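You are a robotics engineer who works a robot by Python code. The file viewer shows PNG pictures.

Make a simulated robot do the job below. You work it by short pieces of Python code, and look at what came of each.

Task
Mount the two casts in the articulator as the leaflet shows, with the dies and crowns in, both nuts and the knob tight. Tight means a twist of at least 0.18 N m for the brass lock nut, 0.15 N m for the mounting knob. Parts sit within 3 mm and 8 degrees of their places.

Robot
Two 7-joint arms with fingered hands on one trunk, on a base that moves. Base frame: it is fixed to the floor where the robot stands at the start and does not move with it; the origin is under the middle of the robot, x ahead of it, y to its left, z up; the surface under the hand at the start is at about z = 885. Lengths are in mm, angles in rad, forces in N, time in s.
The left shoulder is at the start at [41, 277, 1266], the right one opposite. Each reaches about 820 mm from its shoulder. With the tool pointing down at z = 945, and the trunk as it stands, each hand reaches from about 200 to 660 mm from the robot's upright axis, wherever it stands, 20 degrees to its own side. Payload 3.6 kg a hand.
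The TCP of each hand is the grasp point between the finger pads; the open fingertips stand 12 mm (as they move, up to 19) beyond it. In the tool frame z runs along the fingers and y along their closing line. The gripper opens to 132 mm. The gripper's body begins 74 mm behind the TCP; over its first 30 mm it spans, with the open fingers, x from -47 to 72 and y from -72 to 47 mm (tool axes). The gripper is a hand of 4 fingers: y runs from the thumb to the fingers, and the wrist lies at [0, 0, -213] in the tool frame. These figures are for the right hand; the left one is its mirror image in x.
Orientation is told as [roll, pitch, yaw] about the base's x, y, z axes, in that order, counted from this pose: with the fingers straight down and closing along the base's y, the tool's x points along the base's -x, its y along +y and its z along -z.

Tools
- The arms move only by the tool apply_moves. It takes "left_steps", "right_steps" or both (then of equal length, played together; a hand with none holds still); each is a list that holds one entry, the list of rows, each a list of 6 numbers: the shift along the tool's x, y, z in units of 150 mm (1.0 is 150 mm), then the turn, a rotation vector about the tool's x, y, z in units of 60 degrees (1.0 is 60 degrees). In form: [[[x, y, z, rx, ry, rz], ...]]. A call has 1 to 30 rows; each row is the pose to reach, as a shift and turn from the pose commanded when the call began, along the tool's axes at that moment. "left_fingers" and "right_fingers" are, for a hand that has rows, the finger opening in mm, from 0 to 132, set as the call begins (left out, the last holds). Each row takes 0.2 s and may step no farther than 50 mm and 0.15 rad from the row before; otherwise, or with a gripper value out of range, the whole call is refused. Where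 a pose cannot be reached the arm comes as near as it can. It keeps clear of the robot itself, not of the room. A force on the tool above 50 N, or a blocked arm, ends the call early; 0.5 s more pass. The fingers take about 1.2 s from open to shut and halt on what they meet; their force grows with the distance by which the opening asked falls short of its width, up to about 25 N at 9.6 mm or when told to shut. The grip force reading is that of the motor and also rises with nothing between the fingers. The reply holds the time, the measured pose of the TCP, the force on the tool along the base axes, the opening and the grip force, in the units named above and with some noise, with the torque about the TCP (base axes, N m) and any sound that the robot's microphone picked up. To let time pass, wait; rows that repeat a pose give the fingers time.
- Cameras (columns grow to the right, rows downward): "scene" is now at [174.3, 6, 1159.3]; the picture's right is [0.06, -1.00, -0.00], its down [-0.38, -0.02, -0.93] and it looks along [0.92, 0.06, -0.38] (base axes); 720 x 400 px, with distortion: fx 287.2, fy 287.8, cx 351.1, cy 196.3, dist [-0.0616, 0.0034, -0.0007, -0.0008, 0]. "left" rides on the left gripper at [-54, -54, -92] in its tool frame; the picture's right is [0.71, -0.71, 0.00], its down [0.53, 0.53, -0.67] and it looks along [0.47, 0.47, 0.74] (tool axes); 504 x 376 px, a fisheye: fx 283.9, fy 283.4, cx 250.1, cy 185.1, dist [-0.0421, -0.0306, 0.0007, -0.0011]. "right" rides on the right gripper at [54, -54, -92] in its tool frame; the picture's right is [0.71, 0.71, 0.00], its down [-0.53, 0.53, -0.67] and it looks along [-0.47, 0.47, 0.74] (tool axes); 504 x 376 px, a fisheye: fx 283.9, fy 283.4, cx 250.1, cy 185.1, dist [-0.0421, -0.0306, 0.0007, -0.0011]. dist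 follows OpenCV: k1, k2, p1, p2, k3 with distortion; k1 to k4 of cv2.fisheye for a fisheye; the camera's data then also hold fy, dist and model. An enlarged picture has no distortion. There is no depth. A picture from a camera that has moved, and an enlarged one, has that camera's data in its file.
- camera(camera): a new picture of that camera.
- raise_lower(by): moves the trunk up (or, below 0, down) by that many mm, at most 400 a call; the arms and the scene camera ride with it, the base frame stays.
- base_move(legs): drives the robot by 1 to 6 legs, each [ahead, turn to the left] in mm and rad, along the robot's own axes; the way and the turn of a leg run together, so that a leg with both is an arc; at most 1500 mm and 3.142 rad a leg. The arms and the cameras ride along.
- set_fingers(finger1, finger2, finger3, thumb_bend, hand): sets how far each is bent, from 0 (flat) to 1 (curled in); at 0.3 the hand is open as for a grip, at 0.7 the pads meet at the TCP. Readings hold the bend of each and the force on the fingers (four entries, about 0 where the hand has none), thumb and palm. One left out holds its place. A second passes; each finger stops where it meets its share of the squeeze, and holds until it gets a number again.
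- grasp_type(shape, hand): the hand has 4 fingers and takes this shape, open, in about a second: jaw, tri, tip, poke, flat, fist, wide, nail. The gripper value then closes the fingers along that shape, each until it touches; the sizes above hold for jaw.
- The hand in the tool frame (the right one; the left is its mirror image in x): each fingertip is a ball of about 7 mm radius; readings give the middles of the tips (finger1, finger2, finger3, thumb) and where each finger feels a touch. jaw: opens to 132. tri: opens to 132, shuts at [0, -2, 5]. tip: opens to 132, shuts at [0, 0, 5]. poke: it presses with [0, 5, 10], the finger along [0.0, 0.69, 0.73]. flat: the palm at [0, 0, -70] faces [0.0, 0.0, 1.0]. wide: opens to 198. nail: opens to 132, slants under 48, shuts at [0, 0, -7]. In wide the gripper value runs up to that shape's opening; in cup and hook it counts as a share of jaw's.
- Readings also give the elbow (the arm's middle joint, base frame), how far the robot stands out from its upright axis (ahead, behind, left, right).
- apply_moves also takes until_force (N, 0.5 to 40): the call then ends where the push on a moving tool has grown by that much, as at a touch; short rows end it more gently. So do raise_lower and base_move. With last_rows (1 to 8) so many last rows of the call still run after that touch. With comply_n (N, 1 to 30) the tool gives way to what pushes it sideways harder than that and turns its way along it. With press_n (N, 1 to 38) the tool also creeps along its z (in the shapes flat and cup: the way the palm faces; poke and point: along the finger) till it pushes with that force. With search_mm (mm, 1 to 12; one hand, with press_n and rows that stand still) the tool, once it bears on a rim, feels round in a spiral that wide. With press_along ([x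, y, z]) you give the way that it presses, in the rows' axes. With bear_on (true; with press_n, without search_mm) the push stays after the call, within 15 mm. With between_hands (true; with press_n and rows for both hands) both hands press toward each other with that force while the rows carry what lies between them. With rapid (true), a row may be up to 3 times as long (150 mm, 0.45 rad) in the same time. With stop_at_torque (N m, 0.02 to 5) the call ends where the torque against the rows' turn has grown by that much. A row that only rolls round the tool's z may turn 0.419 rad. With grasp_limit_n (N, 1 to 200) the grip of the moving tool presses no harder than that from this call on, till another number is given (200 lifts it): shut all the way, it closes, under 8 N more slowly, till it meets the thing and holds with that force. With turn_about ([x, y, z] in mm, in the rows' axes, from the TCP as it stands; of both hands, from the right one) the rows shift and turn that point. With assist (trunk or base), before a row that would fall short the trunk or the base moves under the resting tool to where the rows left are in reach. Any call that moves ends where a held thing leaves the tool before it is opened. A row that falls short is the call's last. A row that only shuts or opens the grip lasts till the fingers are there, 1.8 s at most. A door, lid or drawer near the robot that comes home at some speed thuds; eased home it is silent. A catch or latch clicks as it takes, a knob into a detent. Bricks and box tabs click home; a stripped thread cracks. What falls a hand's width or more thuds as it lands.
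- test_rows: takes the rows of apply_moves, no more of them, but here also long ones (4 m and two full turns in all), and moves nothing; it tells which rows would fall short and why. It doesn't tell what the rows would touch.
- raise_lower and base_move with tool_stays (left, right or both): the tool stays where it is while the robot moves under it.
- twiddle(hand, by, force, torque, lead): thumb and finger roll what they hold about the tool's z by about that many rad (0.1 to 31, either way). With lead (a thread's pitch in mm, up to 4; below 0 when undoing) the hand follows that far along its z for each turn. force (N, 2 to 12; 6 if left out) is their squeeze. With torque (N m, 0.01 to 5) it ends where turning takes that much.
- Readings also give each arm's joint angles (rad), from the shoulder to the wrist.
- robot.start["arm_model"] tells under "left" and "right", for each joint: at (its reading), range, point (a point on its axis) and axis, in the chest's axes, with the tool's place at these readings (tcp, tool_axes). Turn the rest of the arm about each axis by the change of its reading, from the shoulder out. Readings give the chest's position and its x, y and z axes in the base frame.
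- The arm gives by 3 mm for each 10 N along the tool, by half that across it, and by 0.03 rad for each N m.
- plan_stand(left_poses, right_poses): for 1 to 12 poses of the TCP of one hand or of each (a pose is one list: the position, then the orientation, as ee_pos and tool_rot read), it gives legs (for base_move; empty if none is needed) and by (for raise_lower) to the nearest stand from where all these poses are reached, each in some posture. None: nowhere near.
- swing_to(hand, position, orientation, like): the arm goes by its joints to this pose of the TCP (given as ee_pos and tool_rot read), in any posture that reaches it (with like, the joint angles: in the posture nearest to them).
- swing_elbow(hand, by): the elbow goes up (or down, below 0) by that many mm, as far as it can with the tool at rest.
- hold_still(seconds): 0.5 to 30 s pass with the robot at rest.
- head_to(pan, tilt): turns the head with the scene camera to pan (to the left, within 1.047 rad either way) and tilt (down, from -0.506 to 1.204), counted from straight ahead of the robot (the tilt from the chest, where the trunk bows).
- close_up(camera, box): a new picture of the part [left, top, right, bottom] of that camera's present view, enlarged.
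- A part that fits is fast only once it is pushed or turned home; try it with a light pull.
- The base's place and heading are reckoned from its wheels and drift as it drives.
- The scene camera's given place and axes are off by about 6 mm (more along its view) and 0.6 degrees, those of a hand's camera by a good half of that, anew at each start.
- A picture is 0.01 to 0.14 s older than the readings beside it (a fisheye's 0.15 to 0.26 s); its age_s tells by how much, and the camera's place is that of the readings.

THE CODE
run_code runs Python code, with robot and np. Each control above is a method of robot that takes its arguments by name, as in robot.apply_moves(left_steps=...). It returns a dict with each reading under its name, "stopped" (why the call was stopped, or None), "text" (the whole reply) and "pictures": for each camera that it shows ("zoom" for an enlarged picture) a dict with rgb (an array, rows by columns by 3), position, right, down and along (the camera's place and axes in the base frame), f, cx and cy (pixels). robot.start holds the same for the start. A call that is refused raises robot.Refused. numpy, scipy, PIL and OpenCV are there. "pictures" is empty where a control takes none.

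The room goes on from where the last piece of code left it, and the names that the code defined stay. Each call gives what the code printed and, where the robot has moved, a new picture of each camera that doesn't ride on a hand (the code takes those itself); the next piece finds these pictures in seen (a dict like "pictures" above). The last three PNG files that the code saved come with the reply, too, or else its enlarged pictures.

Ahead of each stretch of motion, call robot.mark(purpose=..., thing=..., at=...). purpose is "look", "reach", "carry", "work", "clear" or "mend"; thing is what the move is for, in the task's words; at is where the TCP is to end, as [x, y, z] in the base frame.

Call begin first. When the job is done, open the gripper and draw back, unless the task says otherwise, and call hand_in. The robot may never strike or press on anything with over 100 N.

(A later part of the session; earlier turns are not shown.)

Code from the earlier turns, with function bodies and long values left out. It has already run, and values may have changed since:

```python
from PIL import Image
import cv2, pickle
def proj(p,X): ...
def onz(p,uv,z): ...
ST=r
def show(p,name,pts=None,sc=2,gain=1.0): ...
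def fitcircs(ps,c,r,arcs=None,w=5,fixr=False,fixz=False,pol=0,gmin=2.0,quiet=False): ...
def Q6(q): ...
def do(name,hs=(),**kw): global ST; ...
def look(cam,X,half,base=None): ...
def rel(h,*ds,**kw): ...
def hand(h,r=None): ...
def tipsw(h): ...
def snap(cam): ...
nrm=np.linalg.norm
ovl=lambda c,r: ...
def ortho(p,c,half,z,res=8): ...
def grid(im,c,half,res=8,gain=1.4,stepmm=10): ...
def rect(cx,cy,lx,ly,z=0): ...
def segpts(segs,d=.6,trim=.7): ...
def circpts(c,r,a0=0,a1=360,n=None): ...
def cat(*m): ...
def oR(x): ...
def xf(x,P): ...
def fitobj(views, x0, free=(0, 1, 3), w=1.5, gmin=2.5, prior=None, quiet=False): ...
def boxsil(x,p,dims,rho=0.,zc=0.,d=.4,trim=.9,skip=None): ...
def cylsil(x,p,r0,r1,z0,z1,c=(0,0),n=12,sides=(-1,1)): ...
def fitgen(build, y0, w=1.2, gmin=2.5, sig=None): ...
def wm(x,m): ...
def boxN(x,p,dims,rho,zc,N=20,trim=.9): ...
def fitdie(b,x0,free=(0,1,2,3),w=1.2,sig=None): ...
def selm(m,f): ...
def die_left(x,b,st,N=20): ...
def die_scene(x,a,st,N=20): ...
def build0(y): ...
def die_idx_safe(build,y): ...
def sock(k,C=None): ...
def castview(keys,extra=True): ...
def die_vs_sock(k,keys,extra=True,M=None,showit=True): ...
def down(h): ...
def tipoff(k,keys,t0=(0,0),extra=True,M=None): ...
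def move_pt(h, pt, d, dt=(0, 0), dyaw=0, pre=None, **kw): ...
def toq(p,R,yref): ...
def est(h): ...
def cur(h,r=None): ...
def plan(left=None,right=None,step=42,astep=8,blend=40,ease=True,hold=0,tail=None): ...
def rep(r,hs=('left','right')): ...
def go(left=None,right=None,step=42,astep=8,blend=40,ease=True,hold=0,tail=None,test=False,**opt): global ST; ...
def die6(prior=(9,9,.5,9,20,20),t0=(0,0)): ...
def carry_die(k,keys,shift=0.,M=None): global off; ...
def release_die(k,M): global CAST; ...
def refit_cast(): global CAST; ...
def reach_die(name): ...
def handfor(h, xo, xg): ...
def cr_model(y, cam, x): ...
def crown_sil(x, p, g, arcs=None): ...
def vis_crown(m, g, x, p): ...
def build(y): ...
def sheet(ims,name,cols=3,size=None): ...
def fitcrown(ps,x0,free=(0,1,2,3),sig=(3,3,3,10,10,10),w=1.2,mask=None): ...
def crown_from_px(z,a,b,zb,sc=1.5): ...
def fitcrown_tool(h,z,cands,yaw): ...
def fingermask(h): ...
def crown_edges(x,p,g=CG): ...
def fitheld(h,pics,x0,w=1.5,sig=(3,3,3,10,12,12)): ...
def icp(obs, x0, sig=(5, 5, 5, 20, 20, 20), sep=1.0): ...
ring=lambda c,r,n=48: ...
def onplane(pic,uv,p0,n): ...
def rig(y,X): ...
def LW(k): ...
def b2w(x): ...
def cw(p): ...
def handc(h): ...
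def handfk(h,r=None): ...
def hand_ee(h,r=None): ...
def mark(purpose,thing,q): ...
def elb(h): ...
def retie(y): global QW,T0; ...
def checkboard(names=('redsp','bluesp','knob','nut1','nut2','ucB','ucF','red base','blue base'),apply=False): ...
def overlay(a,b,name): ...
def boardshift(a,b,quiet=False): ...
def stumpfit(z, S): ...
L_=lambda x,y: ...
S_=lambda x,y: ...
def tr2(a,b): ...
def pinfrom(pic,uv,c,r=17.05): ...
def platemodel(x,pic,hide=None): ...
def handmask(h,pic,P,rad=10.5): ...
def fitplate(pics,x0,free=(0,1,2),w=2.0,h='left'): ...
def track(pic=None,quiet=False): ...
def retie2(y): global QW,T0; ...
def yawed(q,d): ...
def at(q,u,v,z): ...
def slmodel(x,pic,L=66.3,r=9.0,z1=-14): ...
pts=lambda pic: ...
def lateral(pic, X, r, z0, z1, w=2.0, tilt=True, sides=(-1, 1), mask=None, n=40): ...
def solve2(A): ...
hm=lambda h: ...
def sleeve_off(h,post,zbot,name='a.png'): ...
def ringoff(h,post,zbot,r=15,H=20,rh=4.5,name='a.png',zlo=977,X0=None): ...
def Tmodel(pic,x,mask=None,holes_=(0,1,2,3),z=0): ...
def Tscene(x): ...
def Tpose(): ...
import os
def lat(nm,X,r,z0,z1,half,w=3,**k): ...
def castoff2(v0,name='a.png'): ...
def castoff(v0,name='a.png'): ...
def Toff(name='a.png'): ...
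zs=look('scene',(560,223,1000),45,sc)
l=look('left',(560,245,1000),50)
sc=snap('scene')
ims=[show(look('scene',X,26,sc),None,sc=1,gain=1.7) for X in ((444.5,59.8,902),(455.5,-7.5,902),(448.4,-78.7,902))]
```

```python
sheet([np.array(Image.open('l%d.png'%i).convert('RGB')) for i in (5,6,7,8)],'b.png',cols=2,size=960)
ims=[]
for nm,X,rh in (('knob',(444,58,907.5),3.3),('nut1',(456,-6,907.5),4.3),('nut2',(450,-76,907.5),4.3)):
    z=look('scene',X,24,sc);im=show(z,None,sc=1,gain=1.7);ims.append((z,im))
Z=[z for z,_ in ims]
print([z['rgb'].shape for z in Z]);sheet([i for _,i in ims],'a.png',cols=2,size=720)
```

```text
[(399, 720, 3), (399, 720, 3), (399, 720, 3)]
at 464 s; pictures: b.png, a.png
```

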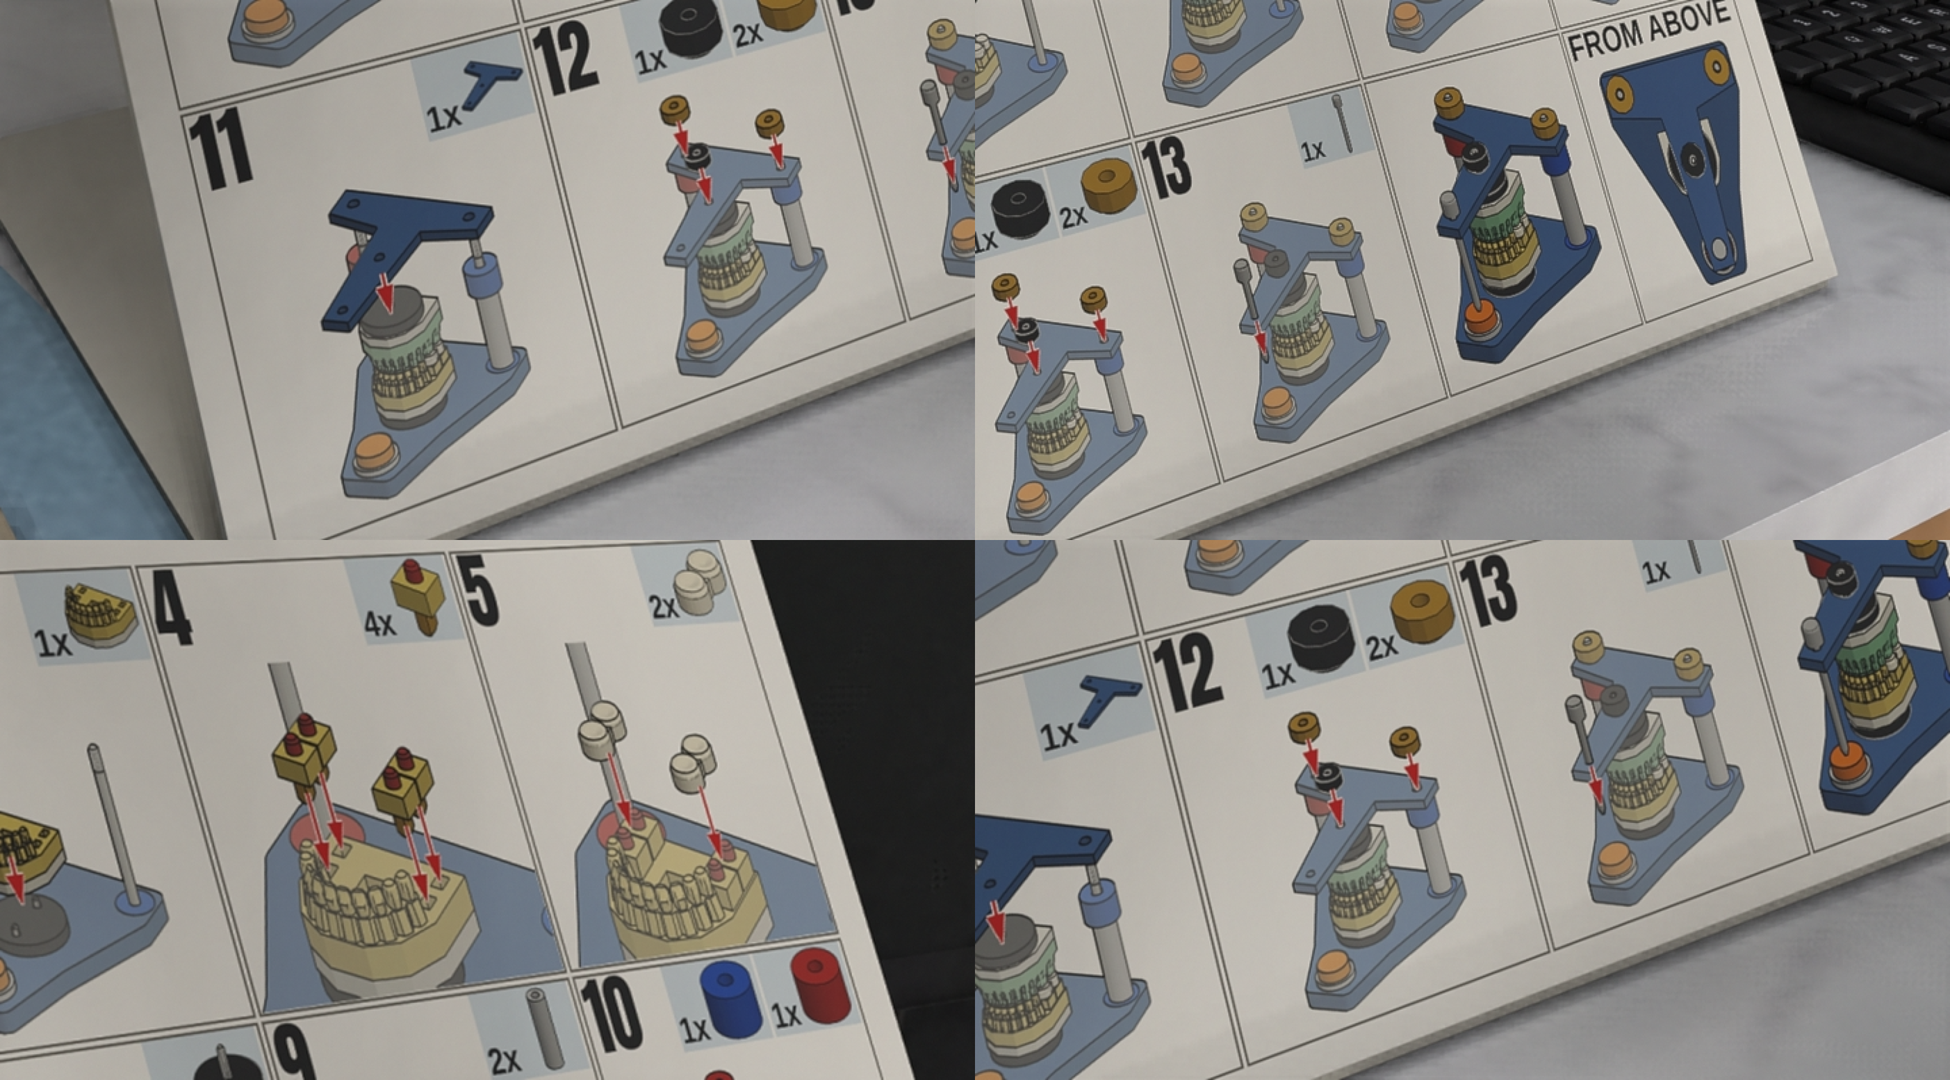

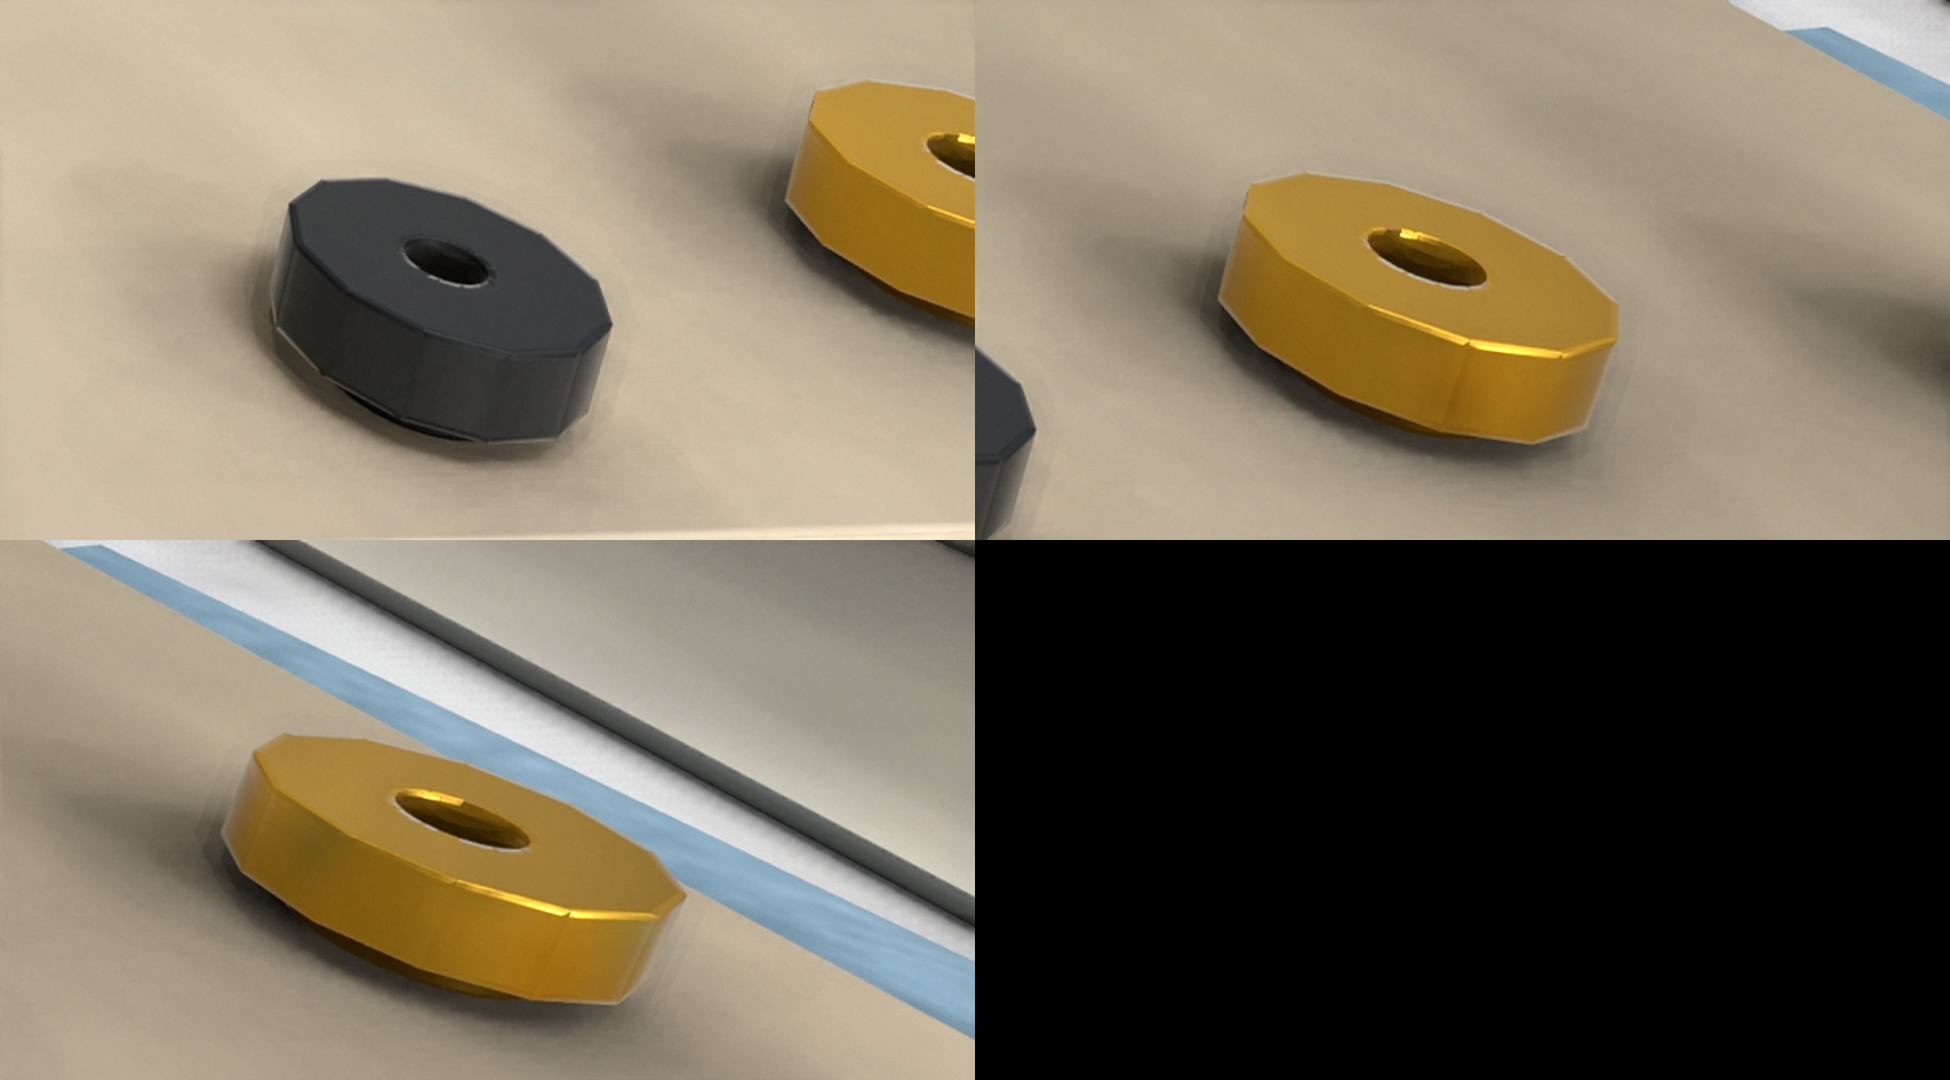

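```python
def poly(R,n=12,z=0,d=.5): 
    a=np.radians(np.arange(n+1)*360/n+180/n);V=np.c_[R*np.cos(a),R*np.sin(a),z+0*a];return segpts([(V[i],V[i+1]) for i in range(n)],d=d,trim=.6)
NUT={}
for nm,z,px,rh,R in zip(('knob','nut1','nut2'),Z,((330,193.5),(334,190.5),(341,207)),(3.3,4.3,4.3),(14,16,16)):
    c=onz(z,np.array(px),907.5);c=fitcircs([z],c,rh,w=4,fixz=True)
    best=None
    for y0 in (0,10,20):
        z.pop('_ov',None)
        y=fitgen(lambda y:[(z,xf((y[0],y[1],907.5,y[2],0,0),poly(16)[0]*y[3]/16),poly(16)[1]@oR(Q6((0,0,0,y[2],0,0))).T)],[c[0],c[1],y0,R],w=1.5,gmin=1.5)
    NUT[nm]=(c,y);print(nm,c,y)
zs=look('scene',(594,278,1010),12,sc);zt=look('scene',(534,223,1008),12,sc)
for nm,pic,X,r_ in (('post',zs,(594,278),3.2),('stud',zt,(534,222.4),2.2)):
    zz=np.arange(1002.5,1013,.05);P=np.c_[np.full(len(zz),X[0]-r_),np.full(len(zz),X[1]),zz];uv=proj(pic,P).astype(np.float32)
    I=cv2.remap(np.asarray(pic['rgb']).mean(2).astype(np.float32),uv[None,:,0],uv[None,:,1],cv2.INTER_LINEAR)[0];I-=np.polyval(np.polyfit(zz-1008,I,3),zz-1008)
    ps=np.arange(.7,2.2,.01);A=[abs((I*np.exp(2j*np.pi*zz/p_)).sum()) for p_ in ps];print(nm,'pitch',ps[np.argmax(A)])
sheet([show(z,None,sc=1,gain=1.7) for z in Z]+[show(zs,None,sc=1,gain=1.5),show(zt,None,sc=1,gain=1.5)],'a.png',cols=3,size=640)
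b=cw(sc)
for nm,px in (('sheet top corner',(708,47)),('foot corner',(620,249)),('foot edge',(720,308)),('brace foot',(678,250)),('brace foot2',(720,272))):
    print(nm,onz(b,np.array(px,float),1146 if 'top' in nm else 888))
```

```text
circle [443.8   60.53 907.5 ] r 3.33 med 0.12 n 120
  fit [443.59  60.71   1.1   12.97] med 0.056 n 165
  fit [443.59  60.71   1.09  12.97] med 0.059 n 165
  fit [443.59  60.71  30.95  12.97] med 0.061 n 167
knob [443.8   60.53 907.5    3.33] [443.59  60.71  30.95  12.97]
  circle [456.75  -5.53 907.5 ] r 4.31 med 0.11 n 120
  fit [456.33  -5.22  12.72  13.9 ] med 0.084 n 159
  fit [456.29  -5.02  13.99  13.97] med 0.077 n 166
  fit [456.15  -4.87  15.99  14.1 ] med 0.073 n 142
nut1 [456.75  -5.53 907.5    4.31] [456.15  -4.87  15.99  14.1 ]
  circle [446.36 -71.43 907.5 ] r 4.33 med 0.13 n 119
  fit [446.71 -72.81  -7.04  15.38] med 0.106 n 83
  fit [446.87 -73.14  13.57  15.69] med 0.167 n 73
  fit [446.59 -72.65  21.45  15.32] med 0.106 n 84
nut2 [446.36 -71.43 907.5    4.33] [446.59 -72.65  21.45  15.32]
post pitch 1.2400000000000004
stud pitch 1.0100000000000002
sheet top corner [ 511.83 -125.16 1146.  ]
foot corner [ 573.07 -156.29  888.  ]
foot edge [ 437.44 -146.6   888.  ]
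brace foot [ 561.5  -247.56  888.  ]
brace foot2 [ 499.59 -238.95  888.  ]
at 464 s; pictures: a.png
```

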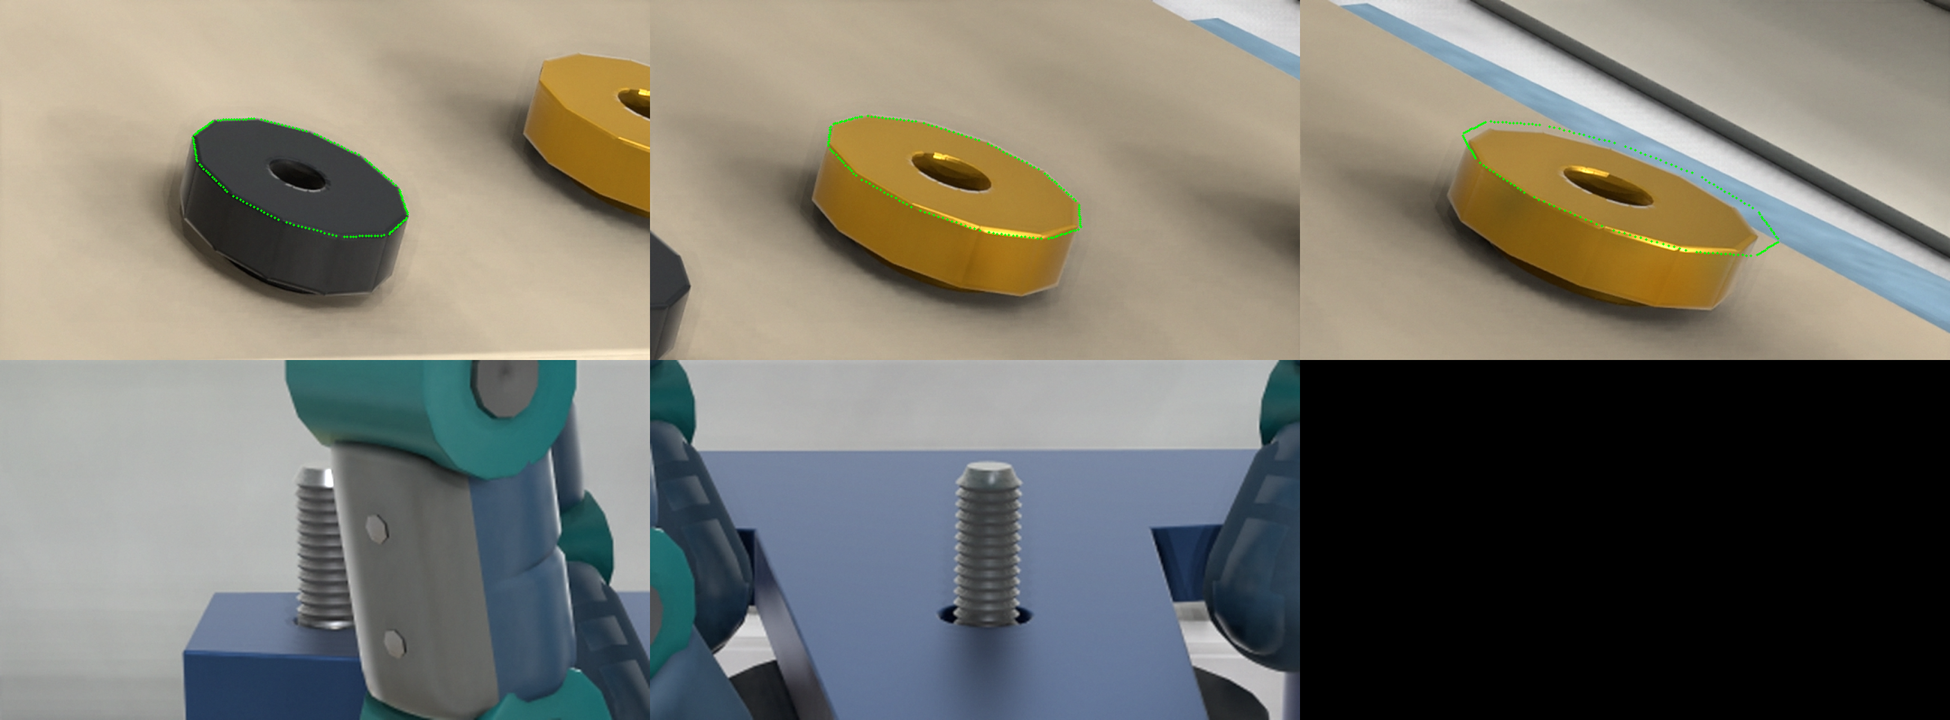

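```python
q=cur('right').copy()
mark('reach','brass lock nut',(456.7,-5.5,908))
r=go(right=[at(q,516.9,222.3,1048),(490,120,1045,-20,0,0),(458,5,985,10,0,0),(456.7,-5.5,948,13.5,0,0)],step=32,blend=25,hold=1)
do('grasp_type',('right',),shape='tip',hand='right')
print(elb('right'));print(tipsw('right'),ST['right_fingertips'])
sc=snap('scene');b=look('right',(456.7,-5.5,907),26);a=look('scene',(560,223,985),75,sc)
c=fitcircs([b],(456.7,-5.5,907.5),4.3,w=10,fixz=True)
def fitpoly(pic,c,R,z,w=1.2):
    out=[]
    for y0 in (0,10,20):
        pic.pop('_ov',None);P,T=poly(R)
        import io,contextlib
        with contextlib.redirect_stdout(io.StringIO()):
            y=fitgen(lambda y:[(pic,xf((y[0],y[1],z,y[2],0,0),P*y[3]/R),T@oR(Q6((0,0,0,y[2],0,0))).T)],[c[0],c[1],y0,R],w=w,gmin=1.5)
        y[2]%=30;out.append(y)
    print(np.array(out));return out[-1]
y=fitpoly(b,c,14,907.5)
sheet([show(a,None,sc=2,gain=1.5),show(b,None,sc=2,gain=1.3)],'a.png',cols=2,size=900)
```

```text
right t=466.6 [458.47  -8.06 946.07  13.58   0.02   0.06] est-cmd [ 1.77 -2.56 -1.93  0.08  0.02  0.06] F [ 0.86 -0.26  0.  ] T [-0.018, -0.013, -0.02] open 65.8 grip 0.1 [0.0, 0.0, 0.0, 0.1, 0.0, 0.0] j [2.059, 1.761, -1.134, -0.716]
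right t=467.5 [458.62  -7.85 946.22  13.53   0.02   0.06] est-cmd [ 1.92 -2.35 -1.78  0.03  0.02  0.06] F [-0.28  0.46  0.4 ] T [0.0, 0.0, 0.01] open 129.0 grip 0.1 [0.1, 0.0, 0.1, 0.0, 0.1, 0.0] j [2.059, 1.761, -1.134, -0.714]
[ 313.67 -230.55 1277.8 ]
[[369.18 -28.96 952.91]
 [441.02  62.69 940.67]
 [549.21  13.64 953.23]
 [475.26 -77.48 941.47]] [[91.9, 0.4, -6.6], [0.6, 72.7, 5.6], [-93.1, -0.3, -7.1], [0.1, -71.6, 4.7]]
  circle [456.82  -5.52 907.5 ] r 4.35 med 0.27 n 120
[[457.    -5.57   1.05  13.98]
 [456.78  -5.64  13.94  14.05]
 [456.78  -5.64  13.94  14.05]]
at 467 s; pictures: scene, a.png
```

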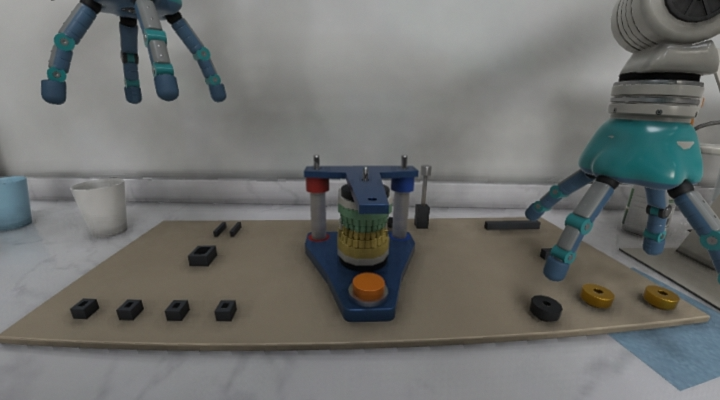

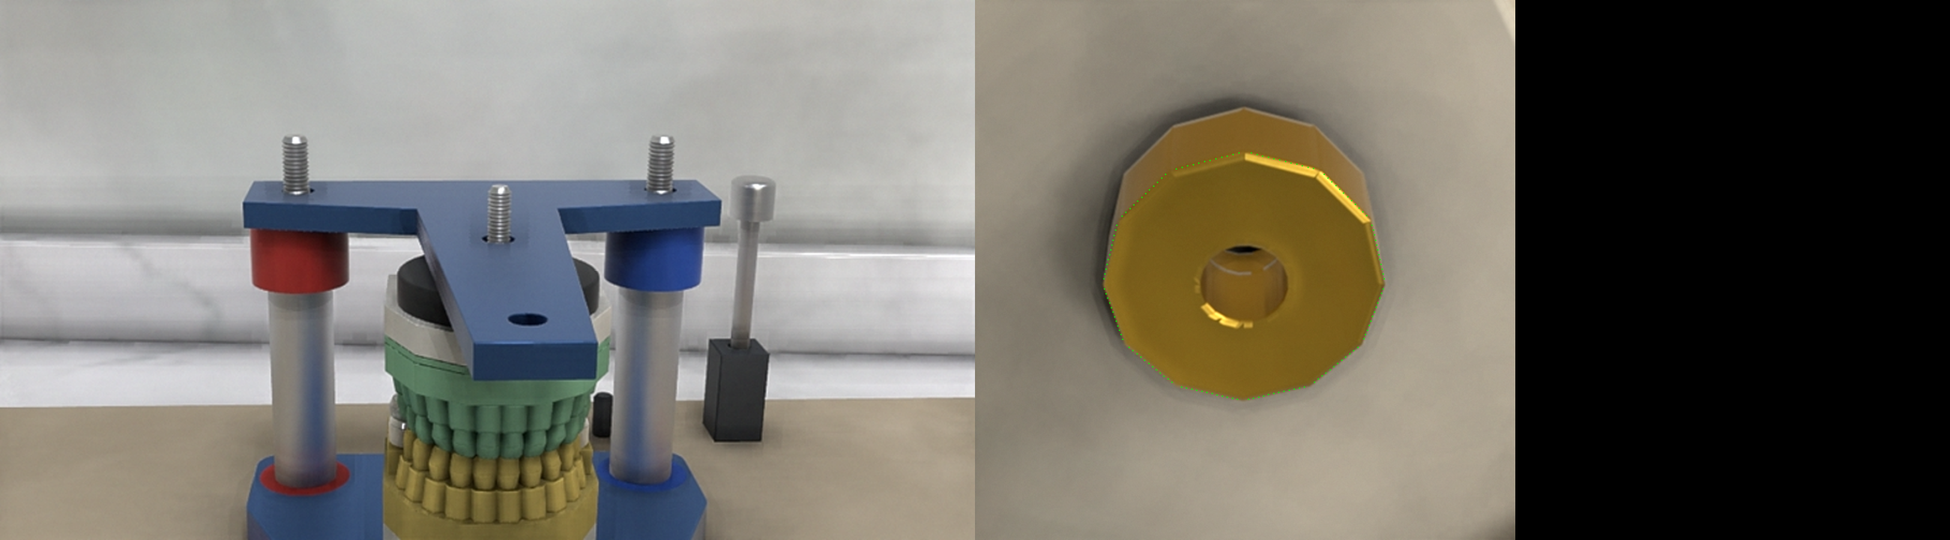

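```python
r=go(right=[(456.0,-4.3,909.8,13.9,0,0)],step=8,right_fingers=40,hold=2)
T_=tipsw('right');print(T_,(T_[1]+T_[3])/2)
b=look('right',(456.7,-5.5,905),32);a=look('scene',(456.7,-5.5,905),36)
c=fitcircs([b],(456.8,-5.6,907.5),4.3,w=6,fixz=True)
sheet([show(a,None,sc=2,gain=1.5),show(b,None,sc=2,gain=1.3)],'a.png',cols=2,size=800)
```

```text
> right_mean force: [0.06, 0.25, 0.18]
right t=469.8 [456.87  -3.96 908.42  14.09  -0.01   0.22] est-cmd [ 0.87  0.34 -1.38  0.19 -0.01  0.22] F [-1.11  1.13  0.  ] T [-0.005, 0.03, 0.0] open 38.4 grip 0.1 [0.0, 0.0, 0.0, 0.0, 0.0, 0.0] j [2.051, 1.688, -1.063, -0.677]
[[361.8  -27.21 918.58]
 [450.57  21.48 903.24]
 [549.51  18.97 917.57]
 [463.64 -31.02 902.5 ]] [457.1   -4.77 902.87]
  circle [456.73  -6.33 907.5 ] r 4.13 med 0.58 n 95
at 470 s; pictures: scene, a.png
```

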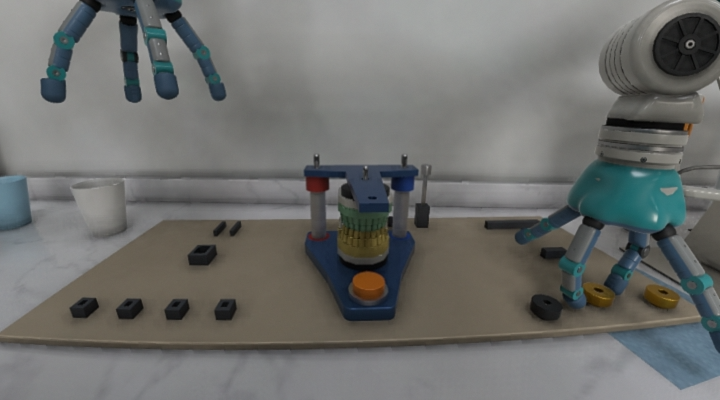

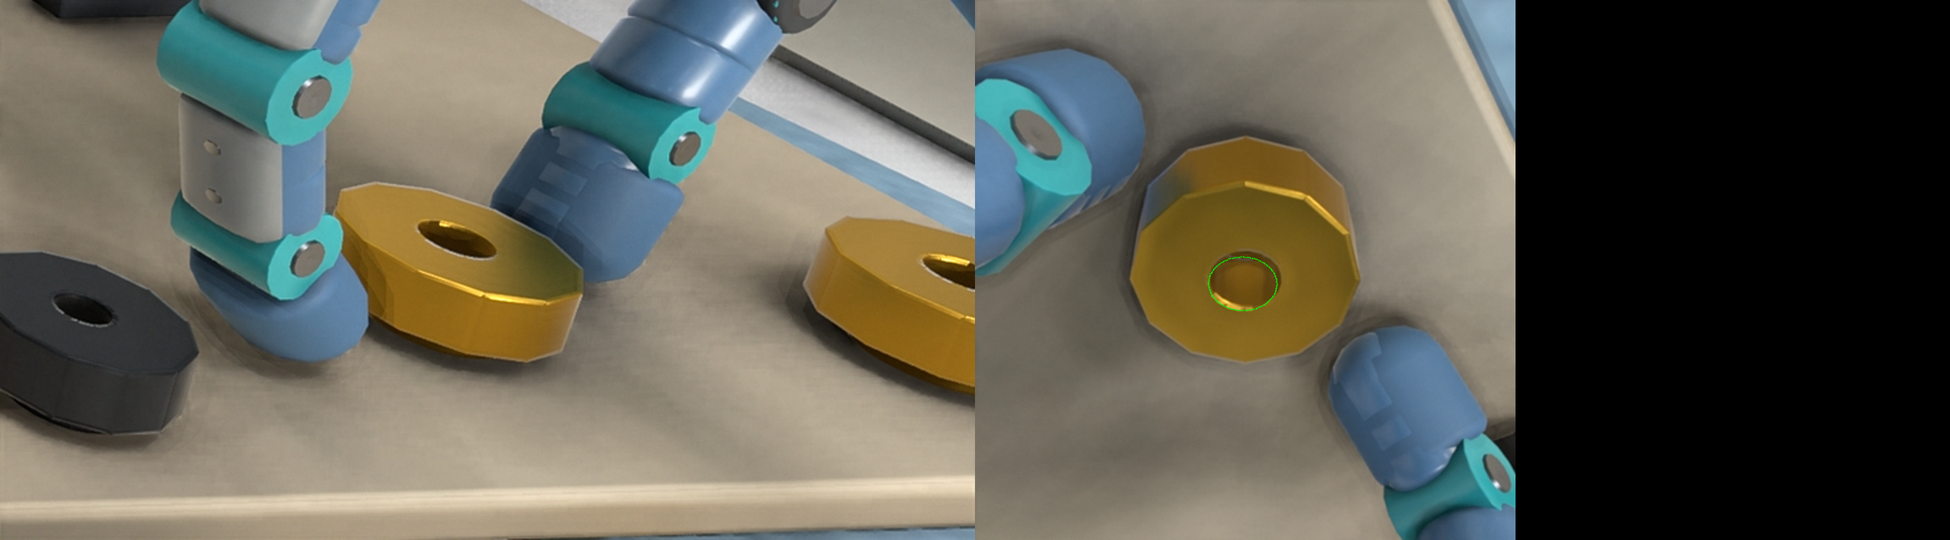

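```python
r=rel('right',(0,-0.9,0),right_fingers=0,grasp_limit_n=7,hold=4)
HN=hand('right')[0][2]-893.3;print('TCP over nut bottom',HN)
q=cur('right').copy()
mark('carry','brass lock nut',(594,168,1032))
r=go(right=[at(q,q[0],q[1],965),(510,65,1048,17,0,0),(585,158,1050,20,0,0),(593.8,167.8,1040,20,0,0)],step=28,blend=25,hold=2)
sc=snap('scene');p,R=hand('right')
zs=look('scene',(594,168,1022),24,sc);zb=look('right',(594,168,1025),30);zl=look('left',(594,168,1020),36)
sheet([show(zs,None,sc=2,gain=1.4),show(zb,None,sc=2,gain=1.2),show(zl,None,sc=2,gain=1.2)],'a.png',cols=2,size=900)
```

```text
> right_mean force: [0.07, 0.1, 0.28]
  > right_touch: [-, [0.3, 14.5, 4.5], -, [-0.4, -12.1, 4.3]]
right t=472.1 [457.16  -5.43 907.2   14.06  -0.06   0.22] est-cmd [ 1.16 -0.23 -2.6   0.16 -0.06  0.22] F [-0.39 -0.68 -0.1 ] T [-0.03, -0.005, -0.03] open 20.9 grip 7.1 [0.0, 6.5, 0.0, 0.0, 6.6, 0.1] j [2.051, 1.686, -1.063, -0.679]
TCP over nut bottom 13.896239266348175
  > right_mean force: [-0.27, 0.1, -0.37]
  > right_touch: [-, [-0.5, 14.7, 4.3], -, [0.7, -11.5, 6.0]]
right t=475.7 [ 593.12  168.92 1041.89   20.35    0.09   -0.01] est-cmd [-0.68  1.12  1.89  0.35  0.09 -0.01] F [ 0.05  0.31 -0.5 ] T [-0.01, -0.002, 0.01] open 20.9 grip 7.0 [0.0, 6.4, 0.0, 0.0, 6.6, 0.0] j [1.159, 2.046, -1.433, -1.023]
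at 476 s; pictures: scene, a.png
```

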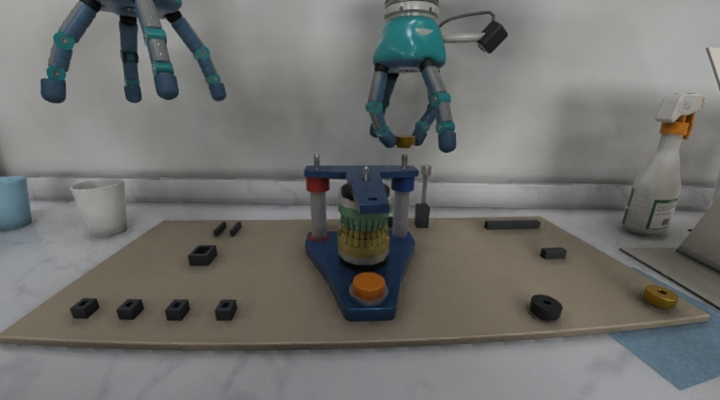

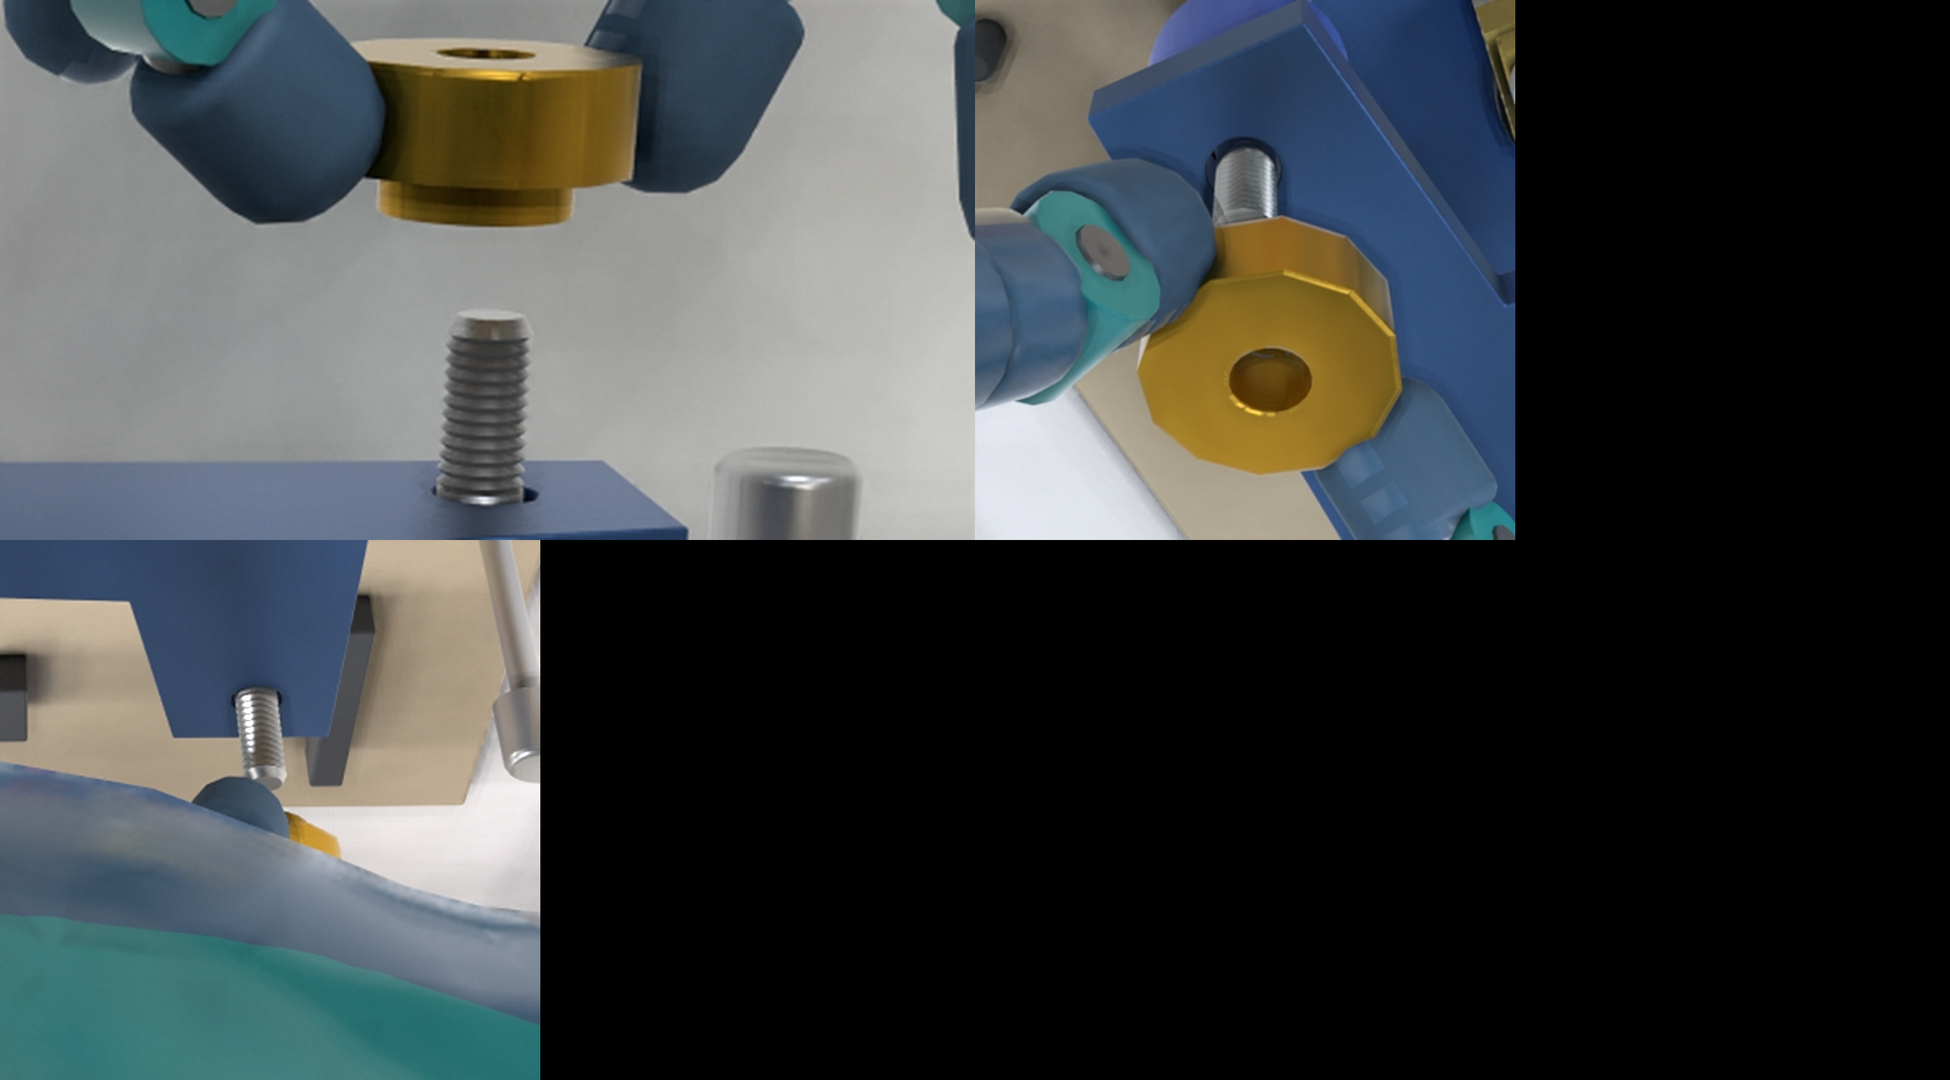

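```python
import io,contextlib
def nutoff(post,hn,R=14,rhub=9,rh=4.3,rp=3.8,ztop=1017.6,name='a.png',H=14.1):
    h='right';p,Rm=hand(h);zbot=p[2]-hn
    zs=look('scene',(post[0],post[1],zbot-3),24);zb=look(h,(post[0],post[1],zbot),30)
    Xp=np.array([post[0],post[1],1010.]);Xs=np.array([p[0],p[1],zbot])
    with contextlib.redirect_stdout(io.StringIO()):
        c=fitcircs([zb],Xs+[0,0,H],rh,w=14,fixz=True,fixr=True,quiet=True)
        y=fitpoly(zb,c,R,zbot+H);zb.pop('_ov')
        best=None
        for y0 in (0,10,20):
            zb.pop('_ov',None);P,T=poly(R);x0=Q6((c[0],c[1],zbot+H,y0,0,0));k=handmask(h,zb,xf(x0,P),rad=9)
            buf=io.StringIO()
            with contextlib.redirect_stdout(buf): x=fitobj([(zb,cat((P[k],T[k]),circpts((0,0,0),rh)))],x0,free=(0,1,2,3),w=1.2,gmin=1.5)
            m=float(buf.getvalue().split('med ')[1].split()[0])
            if best is None or m<best[0]: best=(m,x,zb['_ov'])
        m,x,zb['_ov']=best
        Xs=np.array([x[0],x[1],zbot])
        a1=lateral(zs,Xs,rhub,zbot+.6,zbot+2.6,w=2,tilt=False)
        d=Xs[:2]-zb['position'][:2];d/=nrm(d);a2=(np.array([-d[1],d[0]]),0.)
        b1=lateral(zs,Xp,rp,1003,ztop-3,tilt=False,w=2);b2=lateral(zb,Xp,rp,1002,1007,tilt=False,w=2.5)
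        S=Xs[:2]+solve2([a1,a2]);hs=fitcircs([zs],(S[0],S[1],zbot+H),rh,w=5,fixr=True,fixz=False,quiet=True)
    Po=Xp[:2]+solve2([b1,b2]);print('nut-post',S-Po,'nut',S,'post',Po,'| hand-cam',x[:4],'med',m)
    sheet([show(zs,None,sc=2,gain=1.4),show(zb,None,sc=2,gain=1.2)],name,cols=2,size=900);return S-Po
off=nutoff((593.8,167.8),HN)
```

```text
nut-post [-2.65  2.58] nut [592.04 169.85] post [594.7  167.27] | hand-cam [ 591.96  169.67 1041.92   15.67] med 0.029
at 476 s; pictures: a.png
```

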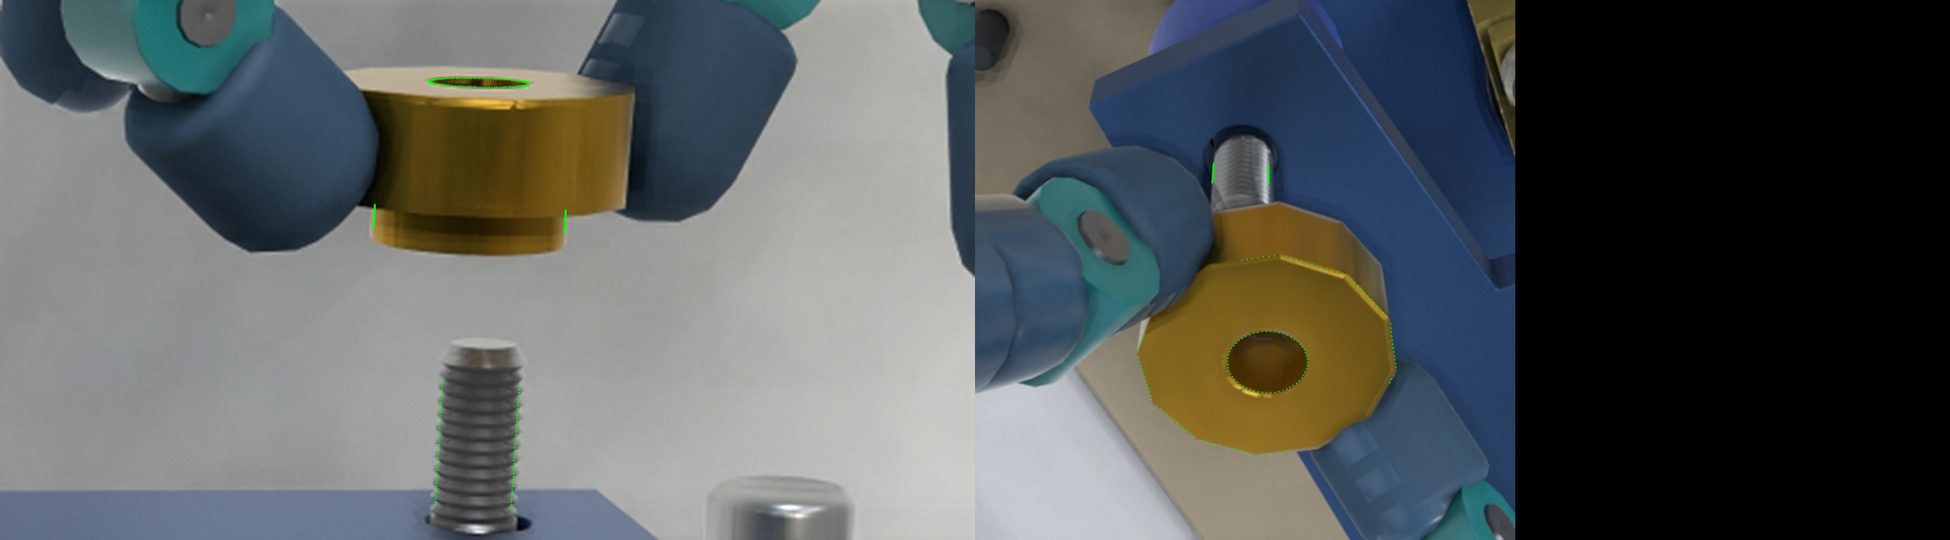

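```python
r=rel('right',(2.6,-2.5,-6),step=3,hold=2)
off=nutoff((594.5,167.4),HN+.5)
```

```text
> right_mean force: [0.01, 0.36, -0.42]
  > right_touch: [-, [0.2, 13.8, 5.7], -, [-0.1, -11.3, 5.0]]
right t=477.0 [ 596.99  165.55 1034.32   20.28    0.04   -0.01] est-cmd [ 0.59  0.25  0.32  0.28  0.04 -0.01] F [ 0.07 -0.39 -1.  ] T [-0.016, -0.023, 0.0] open 20.9 grip 7.3 [0.0, 6.5, 0.0, 0.0, 6.5, 0.0] j [1.152, 2.035, -1.426, -1.033]
nut-post [ 0.46 -0.9 ] nut [595.81 166.29] post [595.35 167.19] | hand-cam [ 595.85  166.37 1034.28   15.62] med 0.038
at 477 s; pictures: scene, a.png
```

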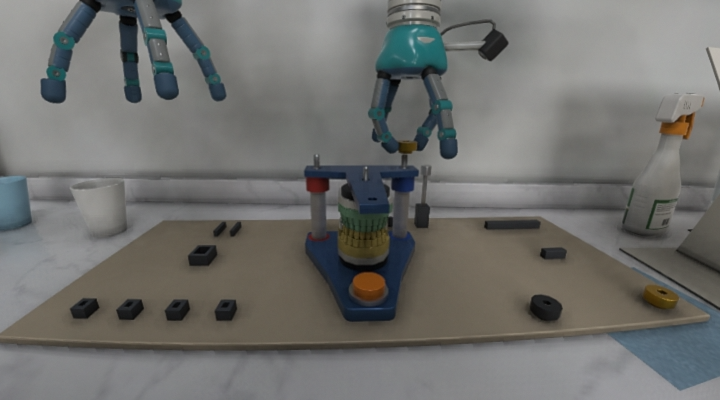

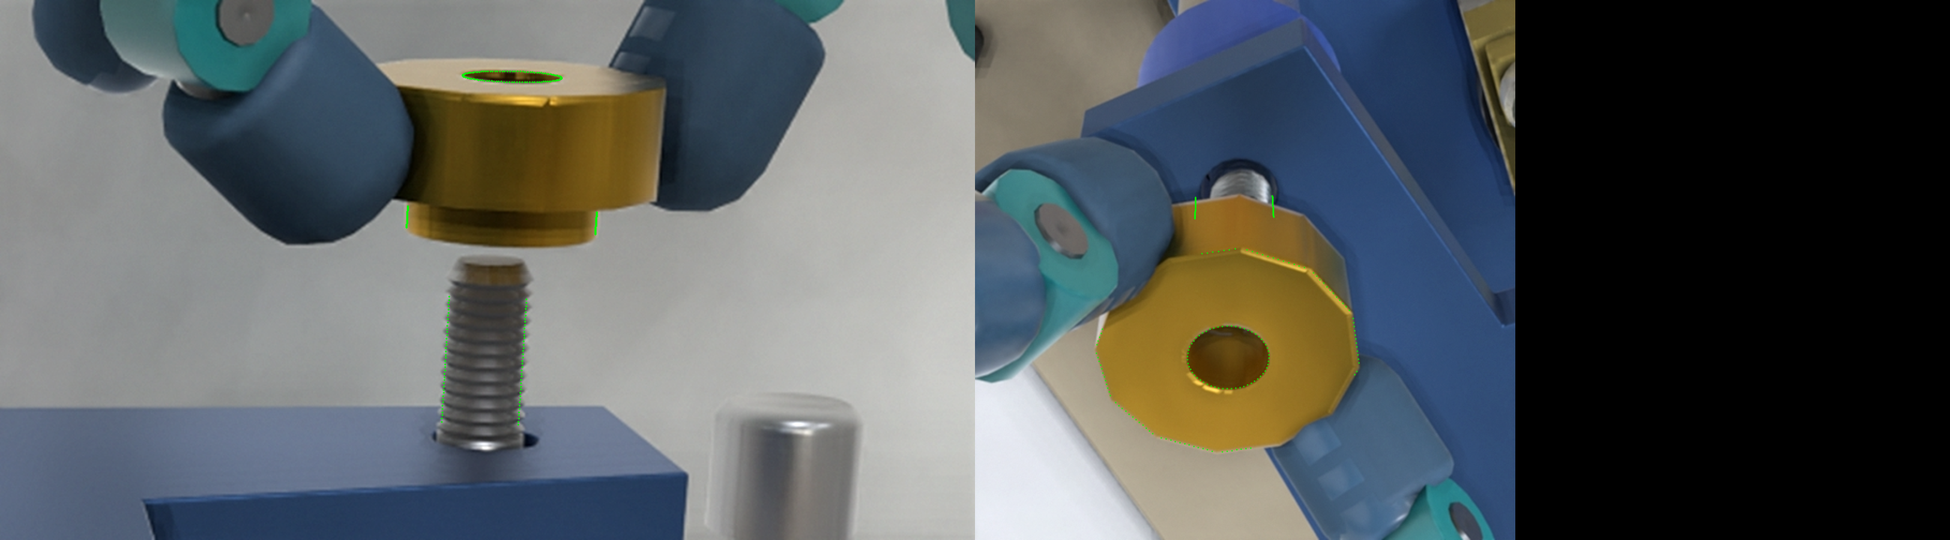

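```python
r=rel('right',(-0.9,0.8,-0.5),step=1,hold=1)
print(hand('right')[0]-[1.15,-0.8,0]-[594.7,167.27,0])
r=rel('right',(0,0,-1),step=1,tail=[1]*8,until_force=2.5)
print('nut bottom',hand('right')[0][2]-HN-.5)
zs=look('scene',(594,168,1018),24);zb=look('right',(594,168,1020),30)
sheet([show(zs,None,sc=2,gain=1.4),show(zb,None,sc=2,gain=1.2)],'a.png',cols=2,size=900)
```

```text
> right_touch: [-, [-0.5, 13.9, 5.0], -, [0.3, -11.7, 4.6]]
right t=477.8 [ 595.91  166.25 1034.45   20.32    0.02   -0.04] est-cmd [ 0.41  0.15  0.95  0.32  0.02 -0.04] F [-0.54  0.21 -0.6 ] T [0.038, 0.017, -0.01] open 20.9 grip 7.2 [0.0, 6.5, 0.0, 0.1, 6.5, 0.0] j [1.157, 2.033, -1.424, -1.028]
[   0.06   -0.22 1034.45]
  > right_touch: [-, [0.2, 13.7, 4.6], -, [0.3, -12.5, 4.6]]
right t=480.3 [ 596.53  166.99 1025.19   20.3     0.11    0.01] est-cmd [1.03 0.89 0.69 0.3  0.11 0.01] F [-1.5   0.45 -0.3 ] T [-0.015, 0.028, -0.01] open 20.9 grip 7.7 [0.1, 7.5, 0.0, 0.0, 6.5, 0.1] j [1.154, 2.025, -1.412, -1.028]
nut bottom 1010.7924939856741
at 480 s; pictures: scene, a.png
```

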